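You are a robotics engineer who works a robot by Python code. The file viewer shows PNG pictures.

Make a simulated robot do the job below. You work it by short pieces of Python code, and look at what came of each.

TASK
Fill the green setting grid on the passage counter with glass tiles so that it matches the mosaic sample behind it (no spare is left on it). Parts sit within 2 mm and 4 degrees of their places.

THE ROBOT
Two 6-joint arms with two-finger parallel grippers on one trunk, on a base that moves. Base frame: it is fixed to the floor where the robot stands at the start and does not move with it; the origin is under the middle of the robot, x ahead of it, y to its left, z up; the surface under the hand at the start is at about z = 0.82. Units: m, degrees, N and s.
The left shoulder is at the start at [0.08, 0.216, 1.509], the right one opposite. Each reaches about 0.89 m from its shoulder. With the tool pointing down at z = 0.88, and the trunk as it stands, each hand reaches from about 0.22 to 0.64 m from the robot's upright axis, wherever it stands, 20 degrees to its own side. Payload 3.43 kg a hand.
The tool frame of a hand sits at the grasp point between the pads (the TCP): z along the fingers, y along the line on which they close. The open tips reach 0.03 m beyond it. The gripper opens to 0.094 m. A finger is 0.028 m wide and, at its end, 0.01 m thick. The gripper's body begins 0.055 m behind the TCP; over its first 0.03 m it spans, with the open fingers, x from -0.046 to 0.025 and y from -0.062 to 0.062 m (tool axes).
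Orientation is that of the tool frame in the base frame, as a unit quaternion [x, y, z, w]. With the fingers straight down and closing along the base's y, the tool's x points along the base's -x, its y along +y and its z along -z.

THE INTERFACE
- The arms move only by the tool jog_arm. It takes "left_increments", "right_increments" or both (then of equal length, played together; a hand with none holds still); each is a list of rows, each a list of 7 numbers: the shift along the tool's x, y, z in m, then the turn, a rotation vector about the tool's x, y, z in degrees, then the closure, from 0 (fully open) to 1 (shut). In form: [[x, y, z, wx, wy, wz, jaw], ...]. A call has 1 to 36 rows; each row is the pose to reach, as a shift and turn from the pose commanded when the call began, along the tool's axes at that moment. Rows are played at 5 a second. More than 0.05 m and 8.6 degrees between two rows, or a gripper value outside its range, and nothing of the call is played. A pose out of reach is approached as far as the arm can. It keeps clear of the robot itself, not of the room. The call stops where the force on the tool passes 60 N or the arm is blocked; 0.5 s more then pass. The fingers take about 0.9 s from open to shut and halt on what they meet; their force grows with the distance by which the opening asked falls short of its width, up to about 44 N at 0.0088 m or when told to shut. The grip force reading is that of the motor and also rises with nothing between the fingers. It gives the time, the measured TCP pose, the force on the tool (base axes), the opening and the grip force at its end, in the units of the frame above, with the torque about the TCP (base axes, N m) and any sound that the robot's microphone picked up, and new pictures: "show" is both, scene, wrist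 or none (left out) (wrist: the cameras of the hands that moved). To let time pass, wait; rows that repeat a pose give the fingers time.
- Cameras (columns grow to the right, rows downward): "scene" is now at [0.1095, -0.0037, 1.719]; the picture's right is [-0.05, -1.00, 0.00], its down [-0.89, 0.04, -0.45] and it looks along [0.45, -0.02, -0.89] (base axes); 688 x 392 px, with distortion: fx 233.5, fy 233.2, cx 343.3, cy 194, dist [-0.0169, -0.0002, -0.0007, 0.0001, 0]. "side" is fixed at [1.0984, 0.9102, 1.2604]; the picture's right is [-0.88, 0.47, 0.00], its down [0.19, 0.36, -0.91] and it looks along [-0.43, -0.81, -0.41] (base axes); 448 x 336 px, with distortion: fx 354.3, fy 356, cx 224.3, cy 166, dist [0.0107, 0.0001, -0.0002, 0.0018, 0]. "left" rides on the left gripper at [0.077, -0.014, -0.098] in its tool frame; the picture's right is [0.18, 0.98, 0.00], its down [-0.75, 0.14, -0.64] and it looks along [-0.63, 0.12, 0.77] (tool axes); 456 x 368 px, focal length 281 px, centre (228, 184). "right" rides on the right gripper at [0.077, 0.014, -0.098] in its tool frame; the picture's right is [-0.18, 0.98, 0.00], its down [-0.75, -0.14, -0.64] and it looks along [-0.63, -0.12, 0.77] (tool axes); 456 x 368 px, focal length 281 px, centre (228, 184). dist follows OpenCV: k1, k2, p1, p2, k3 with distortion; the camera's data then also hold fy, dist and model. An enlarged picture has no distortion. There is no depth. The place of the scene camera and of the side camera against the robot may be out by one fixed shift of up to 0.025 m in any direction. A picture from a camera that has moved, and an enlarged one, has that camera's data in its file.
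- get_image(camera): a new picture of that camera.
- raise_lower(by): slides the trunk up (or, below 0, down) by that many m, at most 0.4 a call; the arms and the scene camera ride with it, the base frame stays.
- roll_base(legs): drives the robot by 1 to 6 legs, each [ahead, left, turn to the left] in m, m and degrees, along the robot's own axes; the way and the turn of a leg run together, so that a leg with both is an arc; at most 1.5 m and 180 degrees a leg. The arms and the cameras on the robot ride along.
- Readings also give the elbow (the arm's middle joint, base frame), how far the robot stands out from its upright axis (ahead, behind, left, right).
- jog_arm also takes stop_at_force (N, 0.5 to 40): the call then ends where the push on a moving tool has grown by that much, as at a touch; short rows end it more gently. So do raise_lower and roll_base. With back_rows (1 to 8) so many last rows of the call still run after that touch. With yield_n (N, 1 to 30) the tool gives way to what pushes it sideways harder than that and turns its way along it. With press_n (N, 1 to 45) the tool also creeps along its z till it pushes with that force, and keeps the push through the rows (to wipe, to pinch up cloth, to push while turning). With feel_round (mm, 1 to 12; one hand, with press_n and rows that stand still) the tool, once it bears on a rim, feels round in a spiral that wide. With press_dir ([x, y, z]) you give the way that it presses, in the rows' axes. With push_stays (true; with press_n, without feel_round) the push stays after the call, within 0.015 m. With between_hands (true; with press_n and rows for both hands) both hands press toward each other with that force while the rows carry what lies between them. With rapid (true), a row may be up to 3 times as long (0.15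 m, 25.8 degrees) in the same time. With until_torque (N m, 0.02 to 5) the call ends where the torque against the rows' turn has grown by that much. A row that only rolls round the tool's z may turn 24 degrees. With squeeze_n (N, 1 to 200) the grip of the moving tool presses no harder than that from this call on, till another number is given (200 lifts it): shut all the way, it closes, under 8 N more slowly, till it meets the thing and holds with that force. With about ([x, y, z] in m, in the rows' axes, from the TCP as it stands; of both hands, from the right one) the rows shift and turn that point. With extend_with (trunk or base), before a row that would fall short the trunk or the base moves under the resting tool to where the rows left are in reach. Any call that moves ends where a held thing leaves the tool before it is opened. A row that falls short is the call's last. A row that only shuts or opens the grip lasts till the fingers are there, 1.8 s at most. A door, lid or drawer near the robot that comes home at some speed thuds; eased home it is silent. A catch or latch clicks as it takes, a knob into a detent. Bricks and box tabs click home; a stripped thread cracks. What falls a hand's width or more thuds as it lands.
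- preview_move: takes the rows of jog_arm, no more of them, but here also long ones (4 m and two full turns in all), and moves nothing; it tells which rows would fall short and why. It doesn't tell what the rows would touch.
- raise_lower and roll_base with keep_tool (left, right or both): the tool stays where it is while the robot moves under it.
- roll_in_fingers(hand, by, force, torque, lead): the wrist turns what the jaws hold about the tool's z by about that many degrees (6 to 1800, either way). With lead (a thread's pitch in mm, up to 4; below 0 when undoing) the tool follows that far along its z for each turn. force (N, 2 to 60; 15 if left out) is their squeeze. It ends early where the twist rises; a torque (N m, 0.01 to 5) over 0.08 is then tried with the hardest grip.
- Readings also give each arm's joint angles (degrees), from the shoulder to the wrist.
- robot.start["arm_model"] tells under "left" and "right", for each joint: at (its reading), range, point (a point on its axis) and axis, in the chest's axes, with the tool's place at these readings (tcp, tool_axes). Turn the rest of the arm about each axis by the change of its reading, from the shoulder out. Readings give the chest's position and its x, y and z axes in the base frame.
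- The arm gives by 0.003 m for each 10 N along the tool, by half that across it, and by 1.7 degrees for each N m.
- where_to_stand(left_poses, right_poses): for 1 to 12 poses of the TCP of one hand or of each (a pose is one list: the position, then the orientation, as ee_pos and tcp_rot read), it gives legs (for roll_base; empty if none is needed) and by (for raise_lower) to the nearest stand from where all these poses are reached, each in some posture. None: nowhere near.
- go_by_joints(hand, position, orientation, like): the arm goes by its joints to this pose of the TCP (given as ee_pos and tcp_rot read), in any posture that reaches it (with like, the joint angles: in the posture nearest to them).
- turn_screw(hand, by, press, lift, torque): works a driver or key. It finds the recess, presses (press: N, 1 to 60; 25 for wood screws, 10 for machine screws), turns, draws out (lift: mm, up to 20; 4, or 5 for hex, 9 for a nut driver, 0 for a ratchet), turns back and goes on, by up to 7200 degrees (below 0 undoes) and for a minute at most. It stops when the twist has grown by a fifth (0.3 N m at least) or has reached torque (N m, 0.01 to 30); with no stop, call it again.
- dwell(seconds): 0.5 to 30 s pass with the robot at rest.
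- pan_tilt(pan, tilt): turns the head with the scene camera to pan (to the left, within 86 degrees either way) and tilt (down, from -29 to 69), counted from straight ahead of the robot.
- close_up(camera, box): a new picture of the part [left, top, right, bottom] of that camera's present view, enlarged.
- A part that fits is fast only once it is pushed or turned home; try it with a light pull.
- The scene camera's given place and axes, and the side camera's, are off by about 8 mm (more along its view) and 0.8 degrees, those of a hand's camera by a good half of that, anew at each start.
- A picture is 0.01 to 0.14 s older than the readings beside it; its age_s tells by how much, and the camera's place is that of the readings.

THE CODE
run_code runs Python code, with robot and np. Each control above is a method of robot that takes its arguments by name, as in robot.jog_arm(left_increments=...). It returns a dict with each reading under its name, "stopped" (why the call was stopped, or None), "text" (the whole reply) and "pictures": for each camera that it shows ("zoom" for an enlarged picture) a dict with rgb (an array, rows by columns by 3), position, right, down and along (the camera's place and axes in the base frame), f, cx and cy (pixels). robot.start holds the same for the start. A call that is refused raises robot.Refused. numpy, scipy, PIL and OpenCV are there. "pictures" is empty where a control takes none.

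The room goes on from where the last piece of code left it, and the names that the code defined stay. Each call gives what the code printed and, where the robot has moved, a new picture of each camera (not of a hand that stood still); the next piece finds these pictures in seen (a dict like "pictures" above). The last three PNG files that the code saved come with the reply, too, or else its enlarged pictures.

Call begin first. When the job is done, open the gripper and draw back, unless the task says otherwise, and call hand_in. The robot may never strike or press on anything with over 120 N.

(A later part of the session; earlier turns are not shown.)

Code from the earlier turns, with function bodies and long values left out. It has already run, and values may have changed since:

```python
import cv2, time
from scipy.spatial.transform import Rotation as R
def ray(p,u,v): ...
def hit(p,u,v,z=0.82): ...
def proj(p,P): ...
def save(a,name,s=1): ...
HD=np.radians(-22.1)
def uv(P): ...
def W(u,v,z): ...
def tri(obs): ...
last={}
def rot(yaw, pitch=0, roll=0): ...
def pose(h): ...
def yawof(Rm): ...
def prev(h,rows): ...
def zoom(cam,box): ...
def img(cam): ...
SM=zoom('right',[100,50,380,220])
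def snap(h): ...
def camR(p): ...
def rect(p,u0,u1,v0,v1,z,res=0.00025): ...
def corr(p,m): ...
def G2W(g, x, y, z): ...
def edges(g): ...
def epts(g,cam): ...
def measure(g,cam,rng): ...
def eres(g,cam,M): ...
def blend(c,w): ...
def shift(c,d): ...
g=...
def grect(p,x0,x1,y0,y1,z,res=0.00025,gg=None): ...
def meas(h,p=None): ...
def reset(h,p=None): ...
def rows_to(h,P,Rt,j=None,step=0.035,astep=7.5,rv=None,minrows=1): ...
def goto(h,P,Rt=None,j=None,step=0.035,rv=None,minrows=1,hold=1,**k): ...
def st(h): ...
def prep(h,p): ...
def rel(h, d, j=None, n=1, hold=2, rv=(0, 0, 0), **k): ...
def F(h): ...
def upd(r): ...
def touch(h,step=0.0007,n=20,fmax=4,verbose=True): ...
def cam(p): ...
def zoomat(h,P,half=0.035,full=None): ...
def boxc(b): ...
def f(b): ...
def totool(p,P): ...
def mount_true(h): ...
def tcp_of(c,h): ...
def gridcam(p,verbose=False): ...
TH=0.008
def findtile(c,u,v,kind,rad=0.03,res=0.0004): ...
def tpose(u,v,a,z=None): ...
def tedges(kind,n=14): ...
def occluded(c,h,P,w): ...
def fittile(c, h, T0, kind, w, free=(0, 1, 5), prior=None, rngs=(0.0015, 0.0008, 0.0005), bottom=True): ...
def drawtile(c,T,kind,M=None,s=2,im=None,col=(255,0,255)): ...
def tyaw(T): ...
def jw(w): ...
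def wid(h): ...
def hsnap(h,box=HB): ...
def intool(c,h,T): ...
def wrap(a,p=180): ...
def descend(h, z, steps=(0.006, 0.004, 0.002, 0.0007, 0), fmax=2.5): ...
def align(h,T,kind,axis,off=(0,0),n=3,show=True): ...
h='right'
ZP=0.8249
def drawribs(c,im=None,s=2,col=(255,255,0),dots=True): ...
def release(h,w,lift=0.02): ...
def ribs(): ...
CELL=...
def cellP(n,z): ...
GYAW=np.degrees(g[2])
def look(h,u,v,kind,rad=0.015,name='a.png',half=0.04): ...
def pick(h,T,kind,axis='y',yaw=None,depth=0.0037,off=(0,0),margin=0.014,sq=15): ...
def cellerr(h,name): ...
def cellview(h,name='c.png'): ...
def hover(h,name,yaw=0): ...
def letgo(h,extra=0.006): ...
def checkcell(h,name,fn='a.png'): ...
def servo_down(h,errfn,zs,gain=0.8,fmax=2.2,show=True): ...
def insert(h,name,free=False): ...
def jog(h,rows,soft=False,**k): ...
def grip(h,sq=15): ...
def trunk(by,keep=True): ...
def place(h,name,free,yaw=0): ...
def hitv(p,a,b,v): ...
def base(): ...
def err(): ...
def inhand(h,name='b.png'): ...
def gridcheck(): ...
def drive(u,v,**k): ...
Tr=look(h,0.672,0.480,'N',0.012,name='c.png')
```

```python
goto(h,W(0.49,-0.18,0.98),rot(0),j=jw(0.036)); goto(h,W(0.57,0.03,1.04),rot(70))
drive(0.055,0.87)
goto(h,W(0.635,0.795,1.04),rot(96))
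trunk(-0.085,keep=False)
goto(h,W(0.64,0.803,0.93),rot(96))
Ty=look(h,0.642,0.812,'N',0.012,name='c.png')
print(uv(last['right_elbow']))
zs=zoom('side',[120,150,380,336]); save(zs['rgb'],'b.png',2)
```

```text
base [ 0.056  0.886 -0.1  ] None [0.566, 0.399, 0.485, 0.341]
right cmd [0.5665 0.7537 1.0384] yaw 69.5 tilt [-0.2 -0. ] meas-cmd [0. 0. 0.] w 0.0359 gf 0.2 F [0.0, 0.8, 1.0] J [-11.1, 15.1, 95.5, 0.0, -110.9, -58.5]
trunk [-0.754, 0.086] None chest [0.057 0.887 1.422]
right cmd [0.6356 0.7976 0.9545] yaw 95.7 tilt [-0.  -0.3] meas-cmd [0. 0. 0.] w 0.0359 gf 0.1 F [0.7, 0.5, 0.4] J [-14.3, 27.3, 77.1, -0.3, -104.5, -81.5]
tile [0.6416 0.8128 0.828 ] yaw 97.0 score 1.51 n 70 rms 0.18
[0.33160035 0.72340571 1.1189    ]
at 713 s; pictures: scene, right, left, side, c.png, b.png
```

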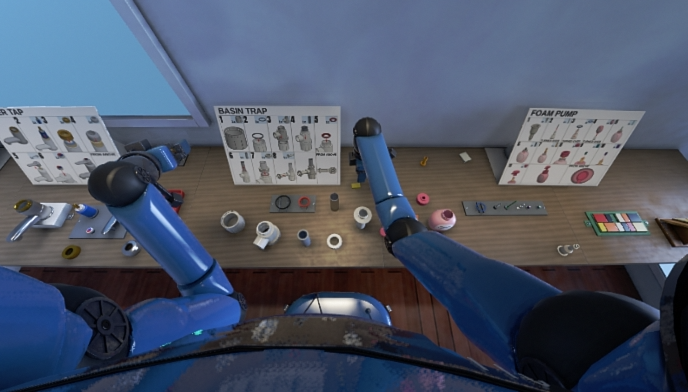

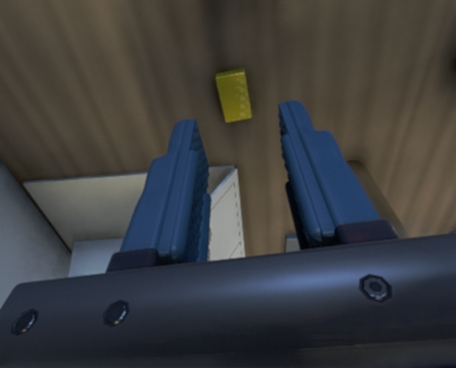

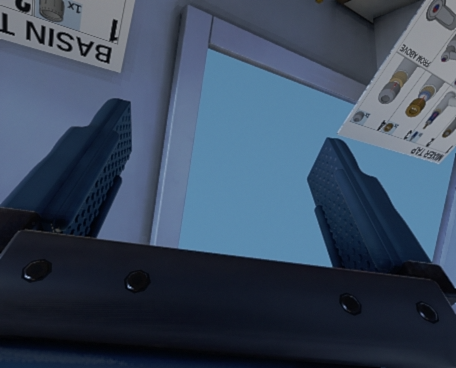

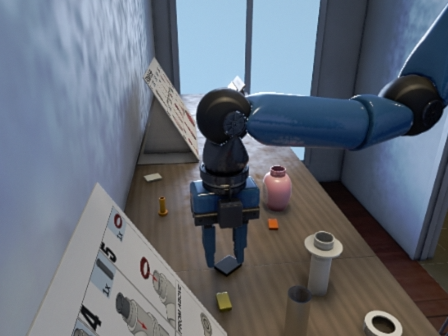

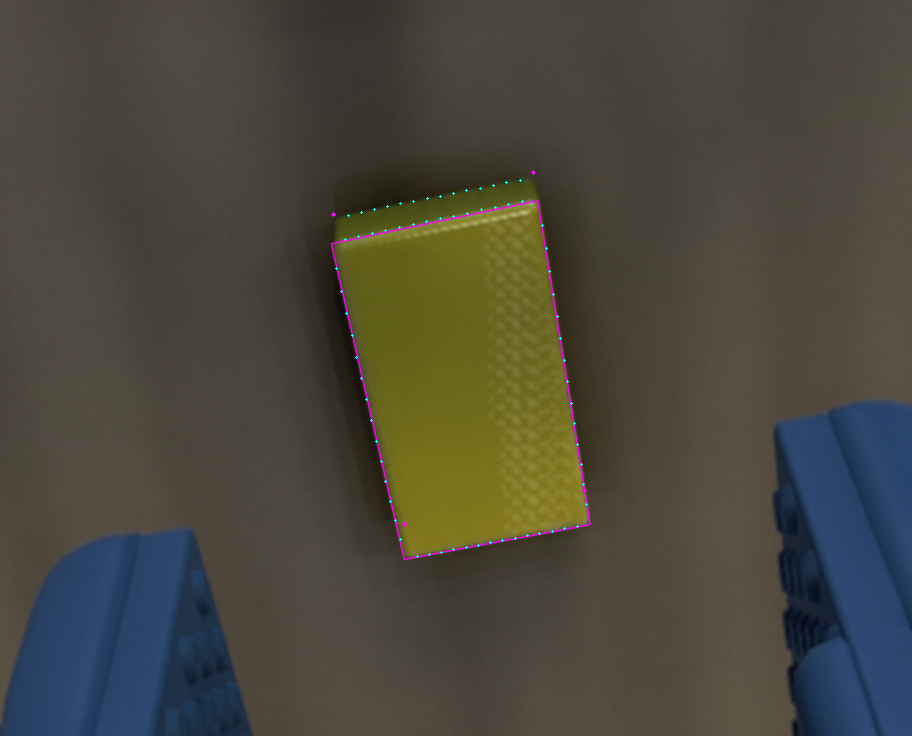

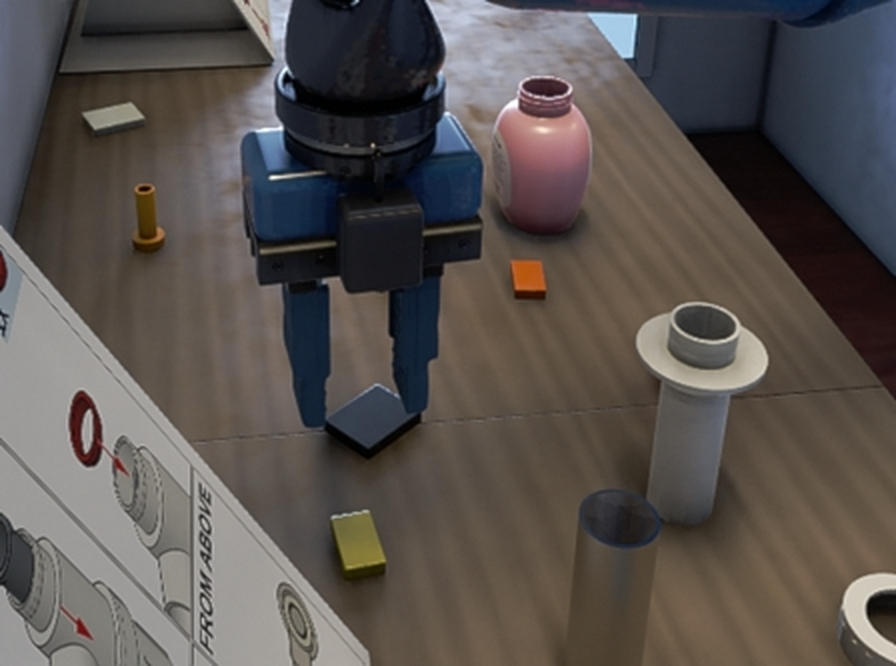

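```python
pick(h,Ty,'N',yaw=97,depth=0.0031)
goto(h,W(0.635,0.78,0.94),None,step=0.02)
trunk(0.086,keep=False)
goto(h,W(0.58,0.70,1.035),rot(70)); goto(h,W(0.56,0.66,1.03),rot(0))
drive(0.055,0.15)
goto(h,W(0.52,-0.14,0.99),rot(0)); goto(h,W(0.51,-0.17,0.92),rot(0)); st(h)
inhand(h)
if gridcheck(): place(h,'F3',False)
```

```text
z 0.8582 est 0.8579 err [-1.08  1.44] yaw -0.10 F [-0.2  0.2  0.2]
  z 0.8559 est 0.8559 err [-0.31 -0.37] yaw -0.09 F [0.1 0.  0.1]
  z 0.8554 est 0.8552 err [ 0.08 -0.42] yaw 0.05 F [-0.2  0.2 -0. ]
top in tool z: by readings 27.2, by size 27.6
in hand [ 0.18 -0.   27.18] was [ 0.53  0.   27.18] n 20 rms 0.19 w 0.0194 gf 12.3
trunk [-0.84, 0.0] None chest [0.055 0.886 1.508]
right cmd [0.637  0.7814 1.0247] yaw 96.7 tilt [0.1 0.1] meas-cmd [0. 0. 0.] w 0.0194 gf 12.2 F [0.1, -0.5, -0.1] J [-12.5, 26.5, 75.5, 0.1, -102.0, -84.3]
base [ 0.055  0.157 -0.3  ] None [0.551, 0.399, 0.485, 0.362]
right cmd [ 0.5559 -0.0744  1.0281] yaw -0.0 tilt [ 0.  -0.1] meas-cmd [0. 0. 0.] w 0.0194 gf 12.4 F [0.3, -1.4, 0.1] J [1.3, 12.4, 97.3, 0.0, -109.8, -1.6]
right cmd [ 0.5096 -0.1698  0.9203] yaw -0.0 tilt [-0.  0.] meas-cmd [-0.5  0.4  0.8] w 0.0194 gf 12.3 F [0.2, 0.5, -1.0] J [15.5, 5.9, 86.2, 0.0, -92.2, -15.8]
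in hand [ 0.27  0.01 27.18] was [ 0.23  0.   27.18] n 20 rms 0.21 w 0.0194 gf 12.3
grid fit n 65 rms 0.18 d [ 0.67  0.05 -0.19] [ 0.01 -0.03 -0.04]
  z 0.8741 est 0.8737 err [-0.82 -0.41] yaw -0.04 F [-0.1 -0.1 -0. ]
  z 0.8723 est 0.8721 err [-0.25  0.74] yaw -0.03 F [-0.  -0.  -0.1]
  z 0.8706 est 0.8705 err [ 0.14 -0.29] yaw -0.05 F [ 0.5 -0.1  0. ]
  z 0.8677 est 0.8675 err [-0.11  0.33] yaw -0.06 F [ 0.2  0.1 -0.6]
  z 0.8665 est 0.8664 err [0.17 0.32] yaw -0.06 F [ 0.1 -0.3 -0.3]
  z 0.8652 est 0.8652 err [-0.03  0.34] yaw -0.08 F [-0.4 -0.5 -0.4]
expected stop at TCP z 0.8629
  z 0.8637 bottom 0.8285 err [ 0.55 -0.76] F [-0.3  0.2  2.9]
F3 off [0.74 0.18 0.  ] yaw 0.06 n 56 rms 0.14
at 757 s; pictures: scene, right, left, side, b.png, c.png, a.png
```

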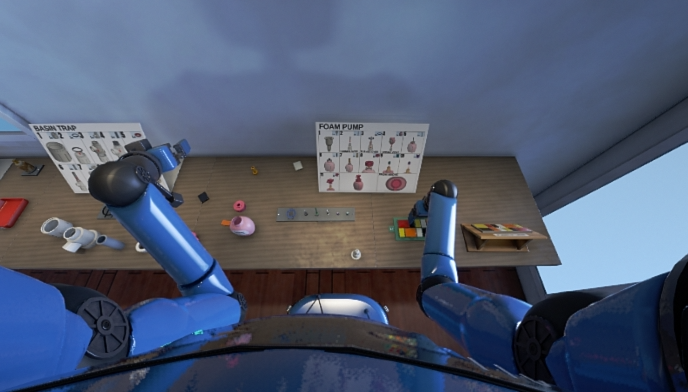

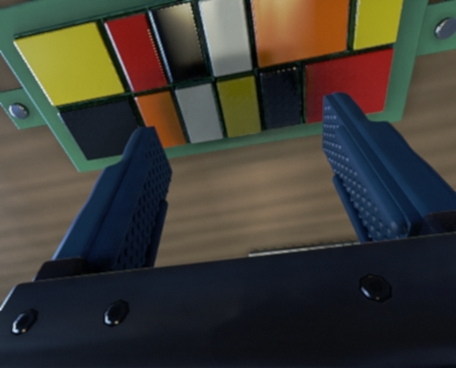

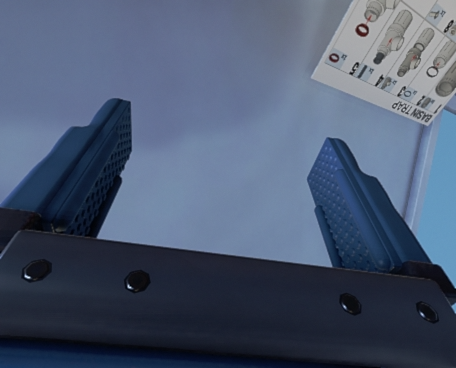

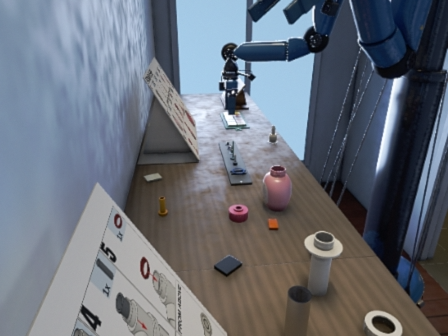

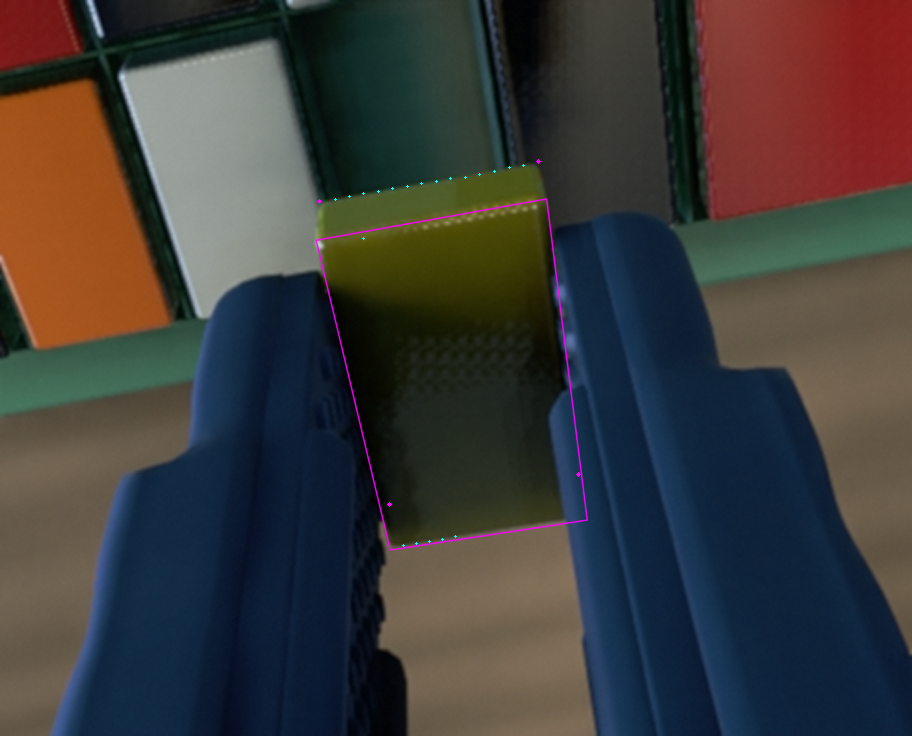

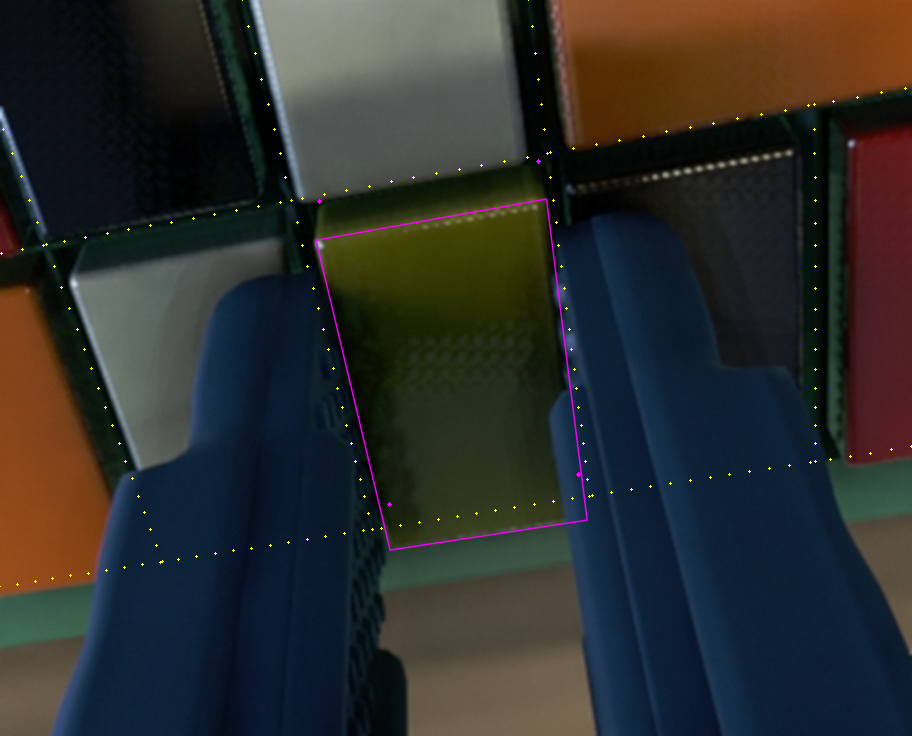

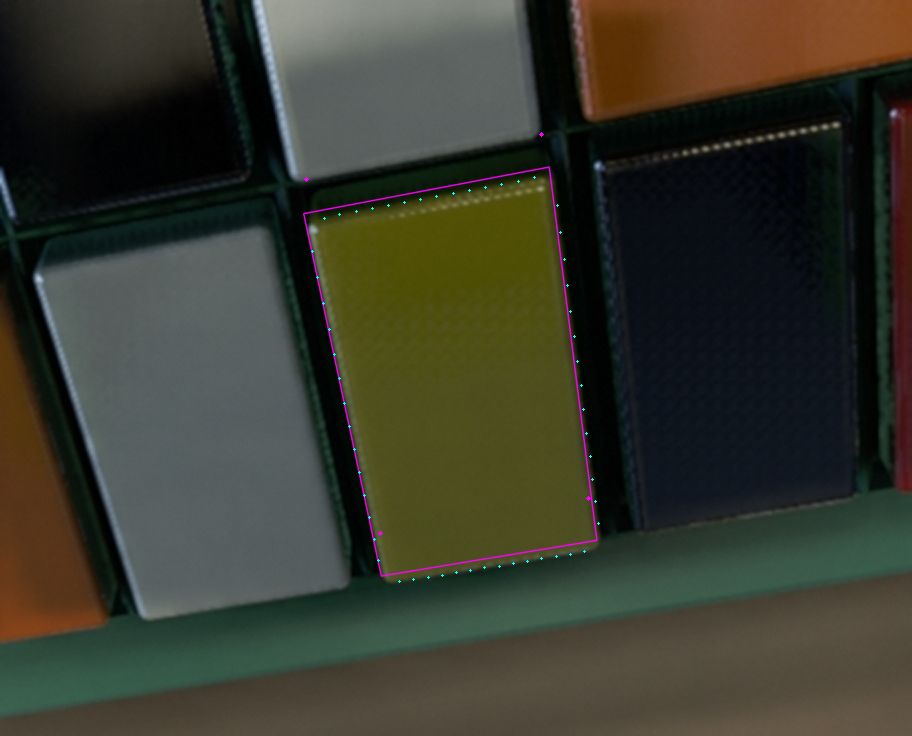

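```python
rel(h,(0,0,0),j=1.0,hold=5)
hs={}
for n in ['F1','F2','F3','F4','F5','F6','N6','N5','N4','N3','N2','N1']:
    goto(h,cellP(n,0.876),rot(GYAW)); goto(h,cellP(n,0.8675),rot(GYAW))
    for i in range(12):
        rel(h,(0,0,-0.001),hold=4)
        if F(h)[2]>2: break
    c,d=gridcam(snap(h)); Pt,Rt=tcp_of(c,h); hs[n]=Pt[2]
    print(n,'z %.4f'%Pt[2],'F',F(h).round(1),'xy',(uv(Pt-cellP(n,0))[:2]*1000).round(1))
    rel(h,(0,0,0.012),n=2)
rel(h,(0,0,0.03),j=0,n=2,hold=4)
```

```text
F1 z 0.8637 F [0.5 0.7 2.1] xy [-0.1  0.7]
F2 z 0.8638 F [-0.3  1.2  3. ] xy [-0.5 -0.3]
F3 z 0.8637 F [-0.9  0.4  2.6] xy [ 0.  -0.1]
F4 z 0.8639 F [-1.1  0.4  5.2] xy [0.2 0.8]
F5 z 0.8640 F [-0.7  0.4  2.3] xy [0.  0.4]
F6 z 0.8638 F [-0.6  0.4  2.8] xy [-0.1 -1. ]
N6 z 0.8635 F [-0.4 -0.   2.9] xy [-0.7 -1. ]
N5 z 0.8637 F [-1.   0.2  5. ] xy [0.2 0.4]
N4 z 0.8635 F [ 0.7 -1.1  2.6] xy [-0.2 -0.3]
N3 z 0.8636 F [-0.5  0.6  3. ] xy [0. 1.]
N2 z 0.8636 F [ 0.6 -0.6  2.9] xy [ 0.1 -0.4]
N1 z 0.8637 F [-0.5  0.2  3.2] xy [-0.8  0.1]
at 854 s; pictures: scene, right, side
```

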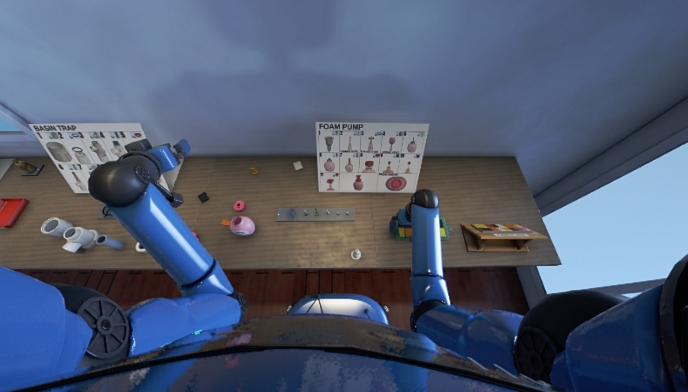

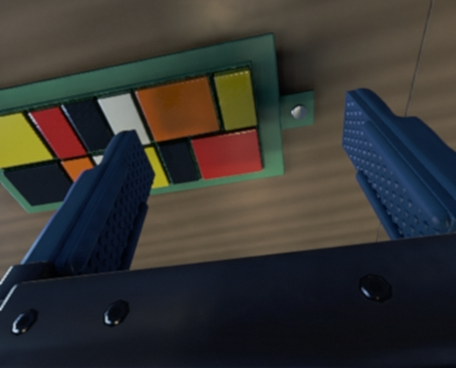

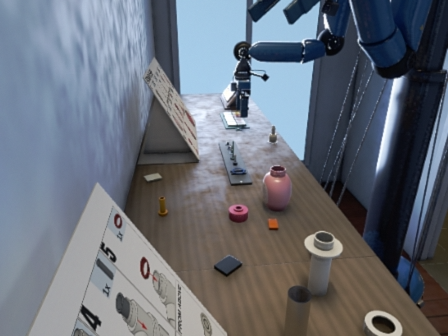

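```python
goto(h,W(0.485,-0.185,0.96),rot(10))
full=snap(h); cg,d=gridcam(full,True)
for n in CELL:
    c=shift(cam(zoomat(h,cellP(n,0.83),half=0.035,full=full)),d); T0=(cellP(n,ZP+TH),R.from_euler('z',HD+g[2]))
    T,M,rms=fittile(c,h,T0,CELL[n][2],wid(h),bottom=False,rngs=(0.0012,0.0008,0.0005))
    print(n,CELL[n][3],(uv(T[0]-T0[0])[:2]*1000).round(1),'yaw %.1f'%wrap(tyaw(T)-GYAW),len(M))
c=shift(cam(prep(h,zoom(h,[60,0,400,200]))),d)
top=grect(c,-.055,.055,-.115,.115,ZP+TH,0.00025)
sm=cv2.resize(np.ascontiguousarray(np.rot90(SM['rgb'],2)),None,fx=2,fy=2)[220:690]
out=np.zeros((top.shape[0]+sm.shape[0],max(top.shape[1],sm.shape[1]),3),np.uint8); out[:sm.shape[0],:sm.shape[1]]=sm; out[sm.shape[0]:,:top.shape[1]]=top
save(out,'a.png')
goto(h,W(0.52,-0.10,1.0),rot(0)); goto(h,W(0.46,0.06,1.15),rot(0,-35)); st(h)
robot.dwell(seconds=2)
save(zoom('scene',[370,180,560,270])['rgb'],'b.png',1.8)
save(zoom('side',[100,60,400,336])['rgb'],'c.png',2)
```

```text
grid fit n 86 rms 0.16 d [-0.29 -0.47 -0.08] [-0.05  0.07  0.06]
F1 red [ 0.5 -0. ] yaw 0.2 42
F2 black [0.8 0.4] yaw 0.3 44
F3 yellow [0.9 0.3] yaw 0.3 53
F4 white [0.5 0.3] yaw -0.6 56
F5 orange [ 0.2 -0.1] yaw -0.3 55
F6 black [0.5 0.1] yaw -0.8 46
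N1 yellow [0.8 0.7] yaw 0.1 56
N2 orange [-0.   0.2] yaw 0.3 55
N3 white [ 0.7 -0.2] yaw -0.2 56
N4 black [0.1 0.1] yaw 0.1 47
N5 red [0.7 0.7] yaw 0.3 41
N6 yellow [-0.3 -0.3] yaw 0.0 56
right cmd [0.4604 0.0598 1.1501] yaw 0.0 tilt [32.8  0. ] meas-cmd [ 1.6 -1.4  1. ] w 0.0937 gf 0.0 F [0.3, 0.1, -0.1] J [-30.2, -9.3, 139.2, -16.7, -98.5, 22.7]
at 860 s; pictures: scene, right, side, a.png, b.png, c.png
```

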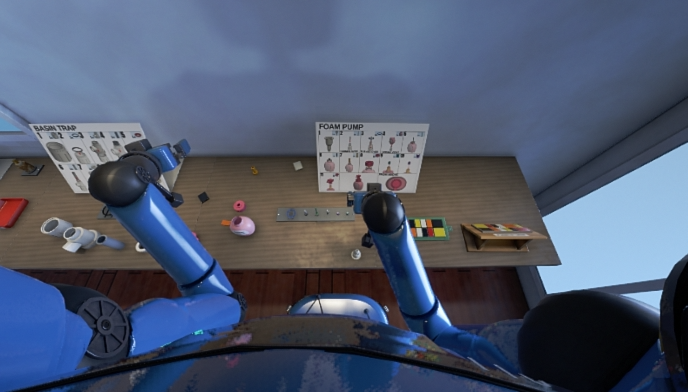

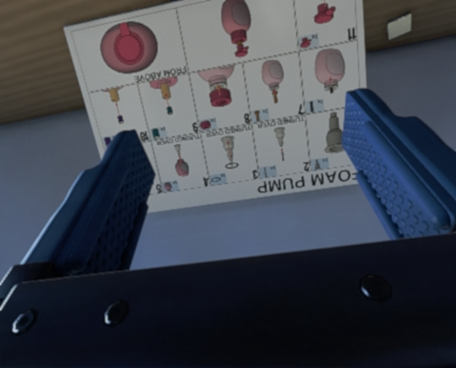

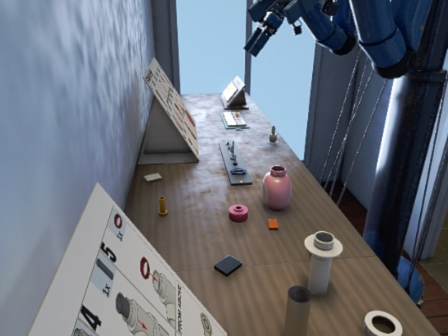

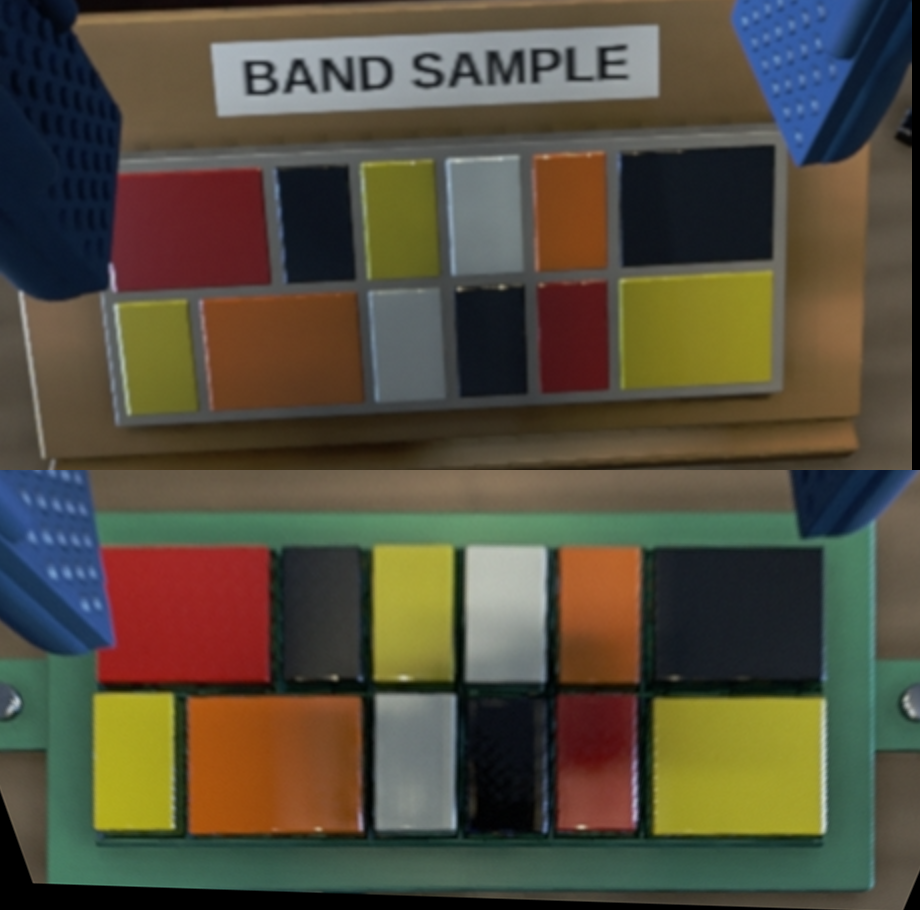

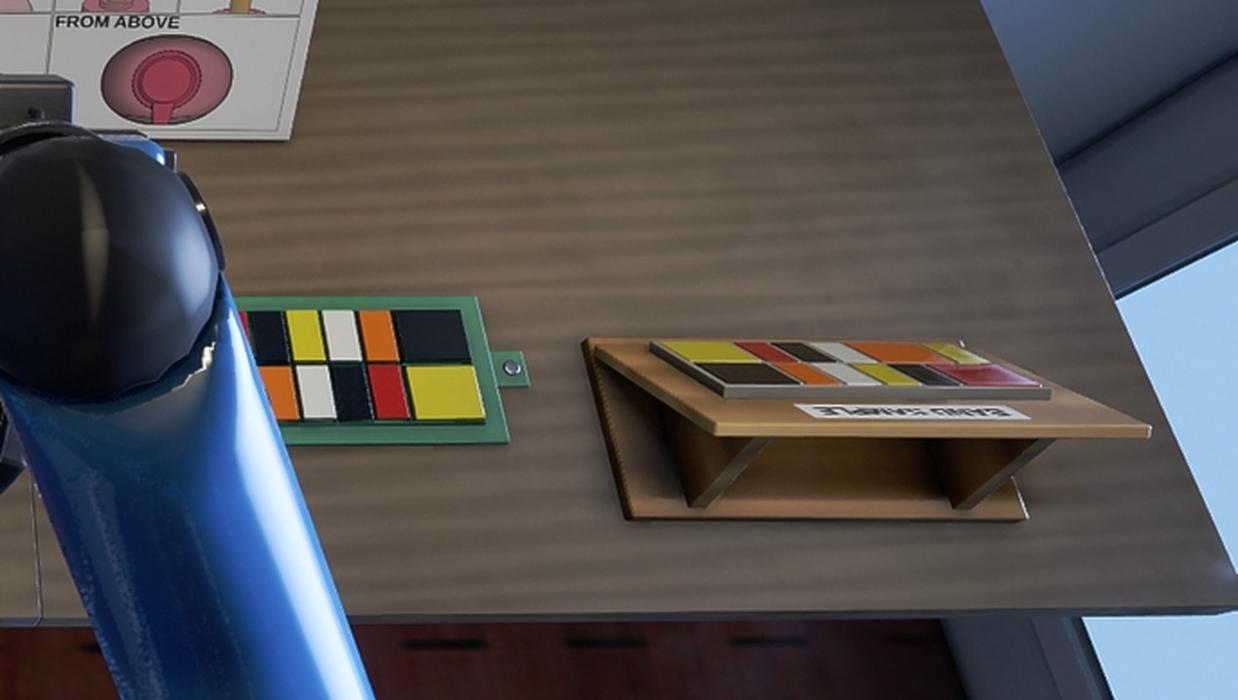

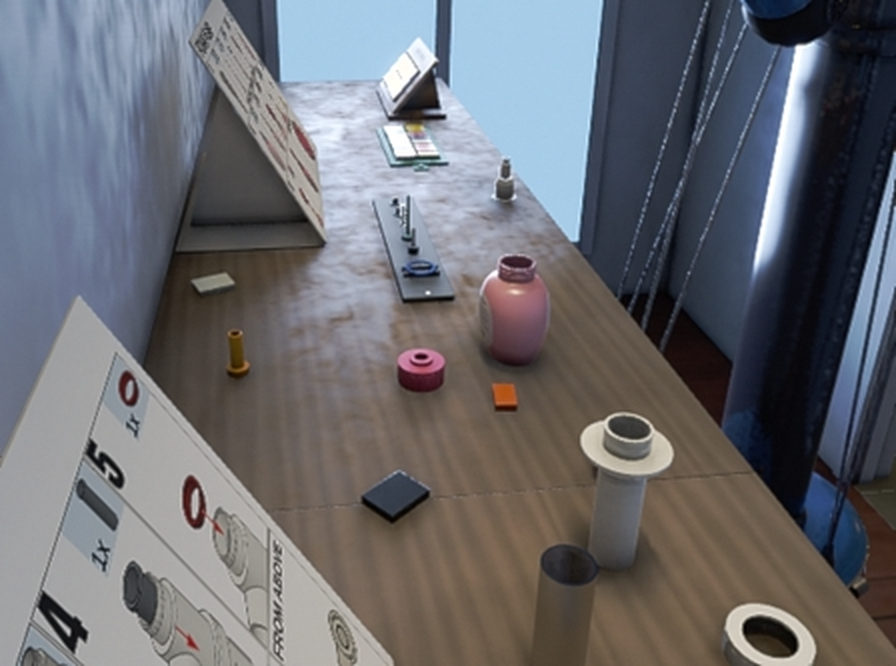

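Request:
hand_in()

```text
Handed in.
```

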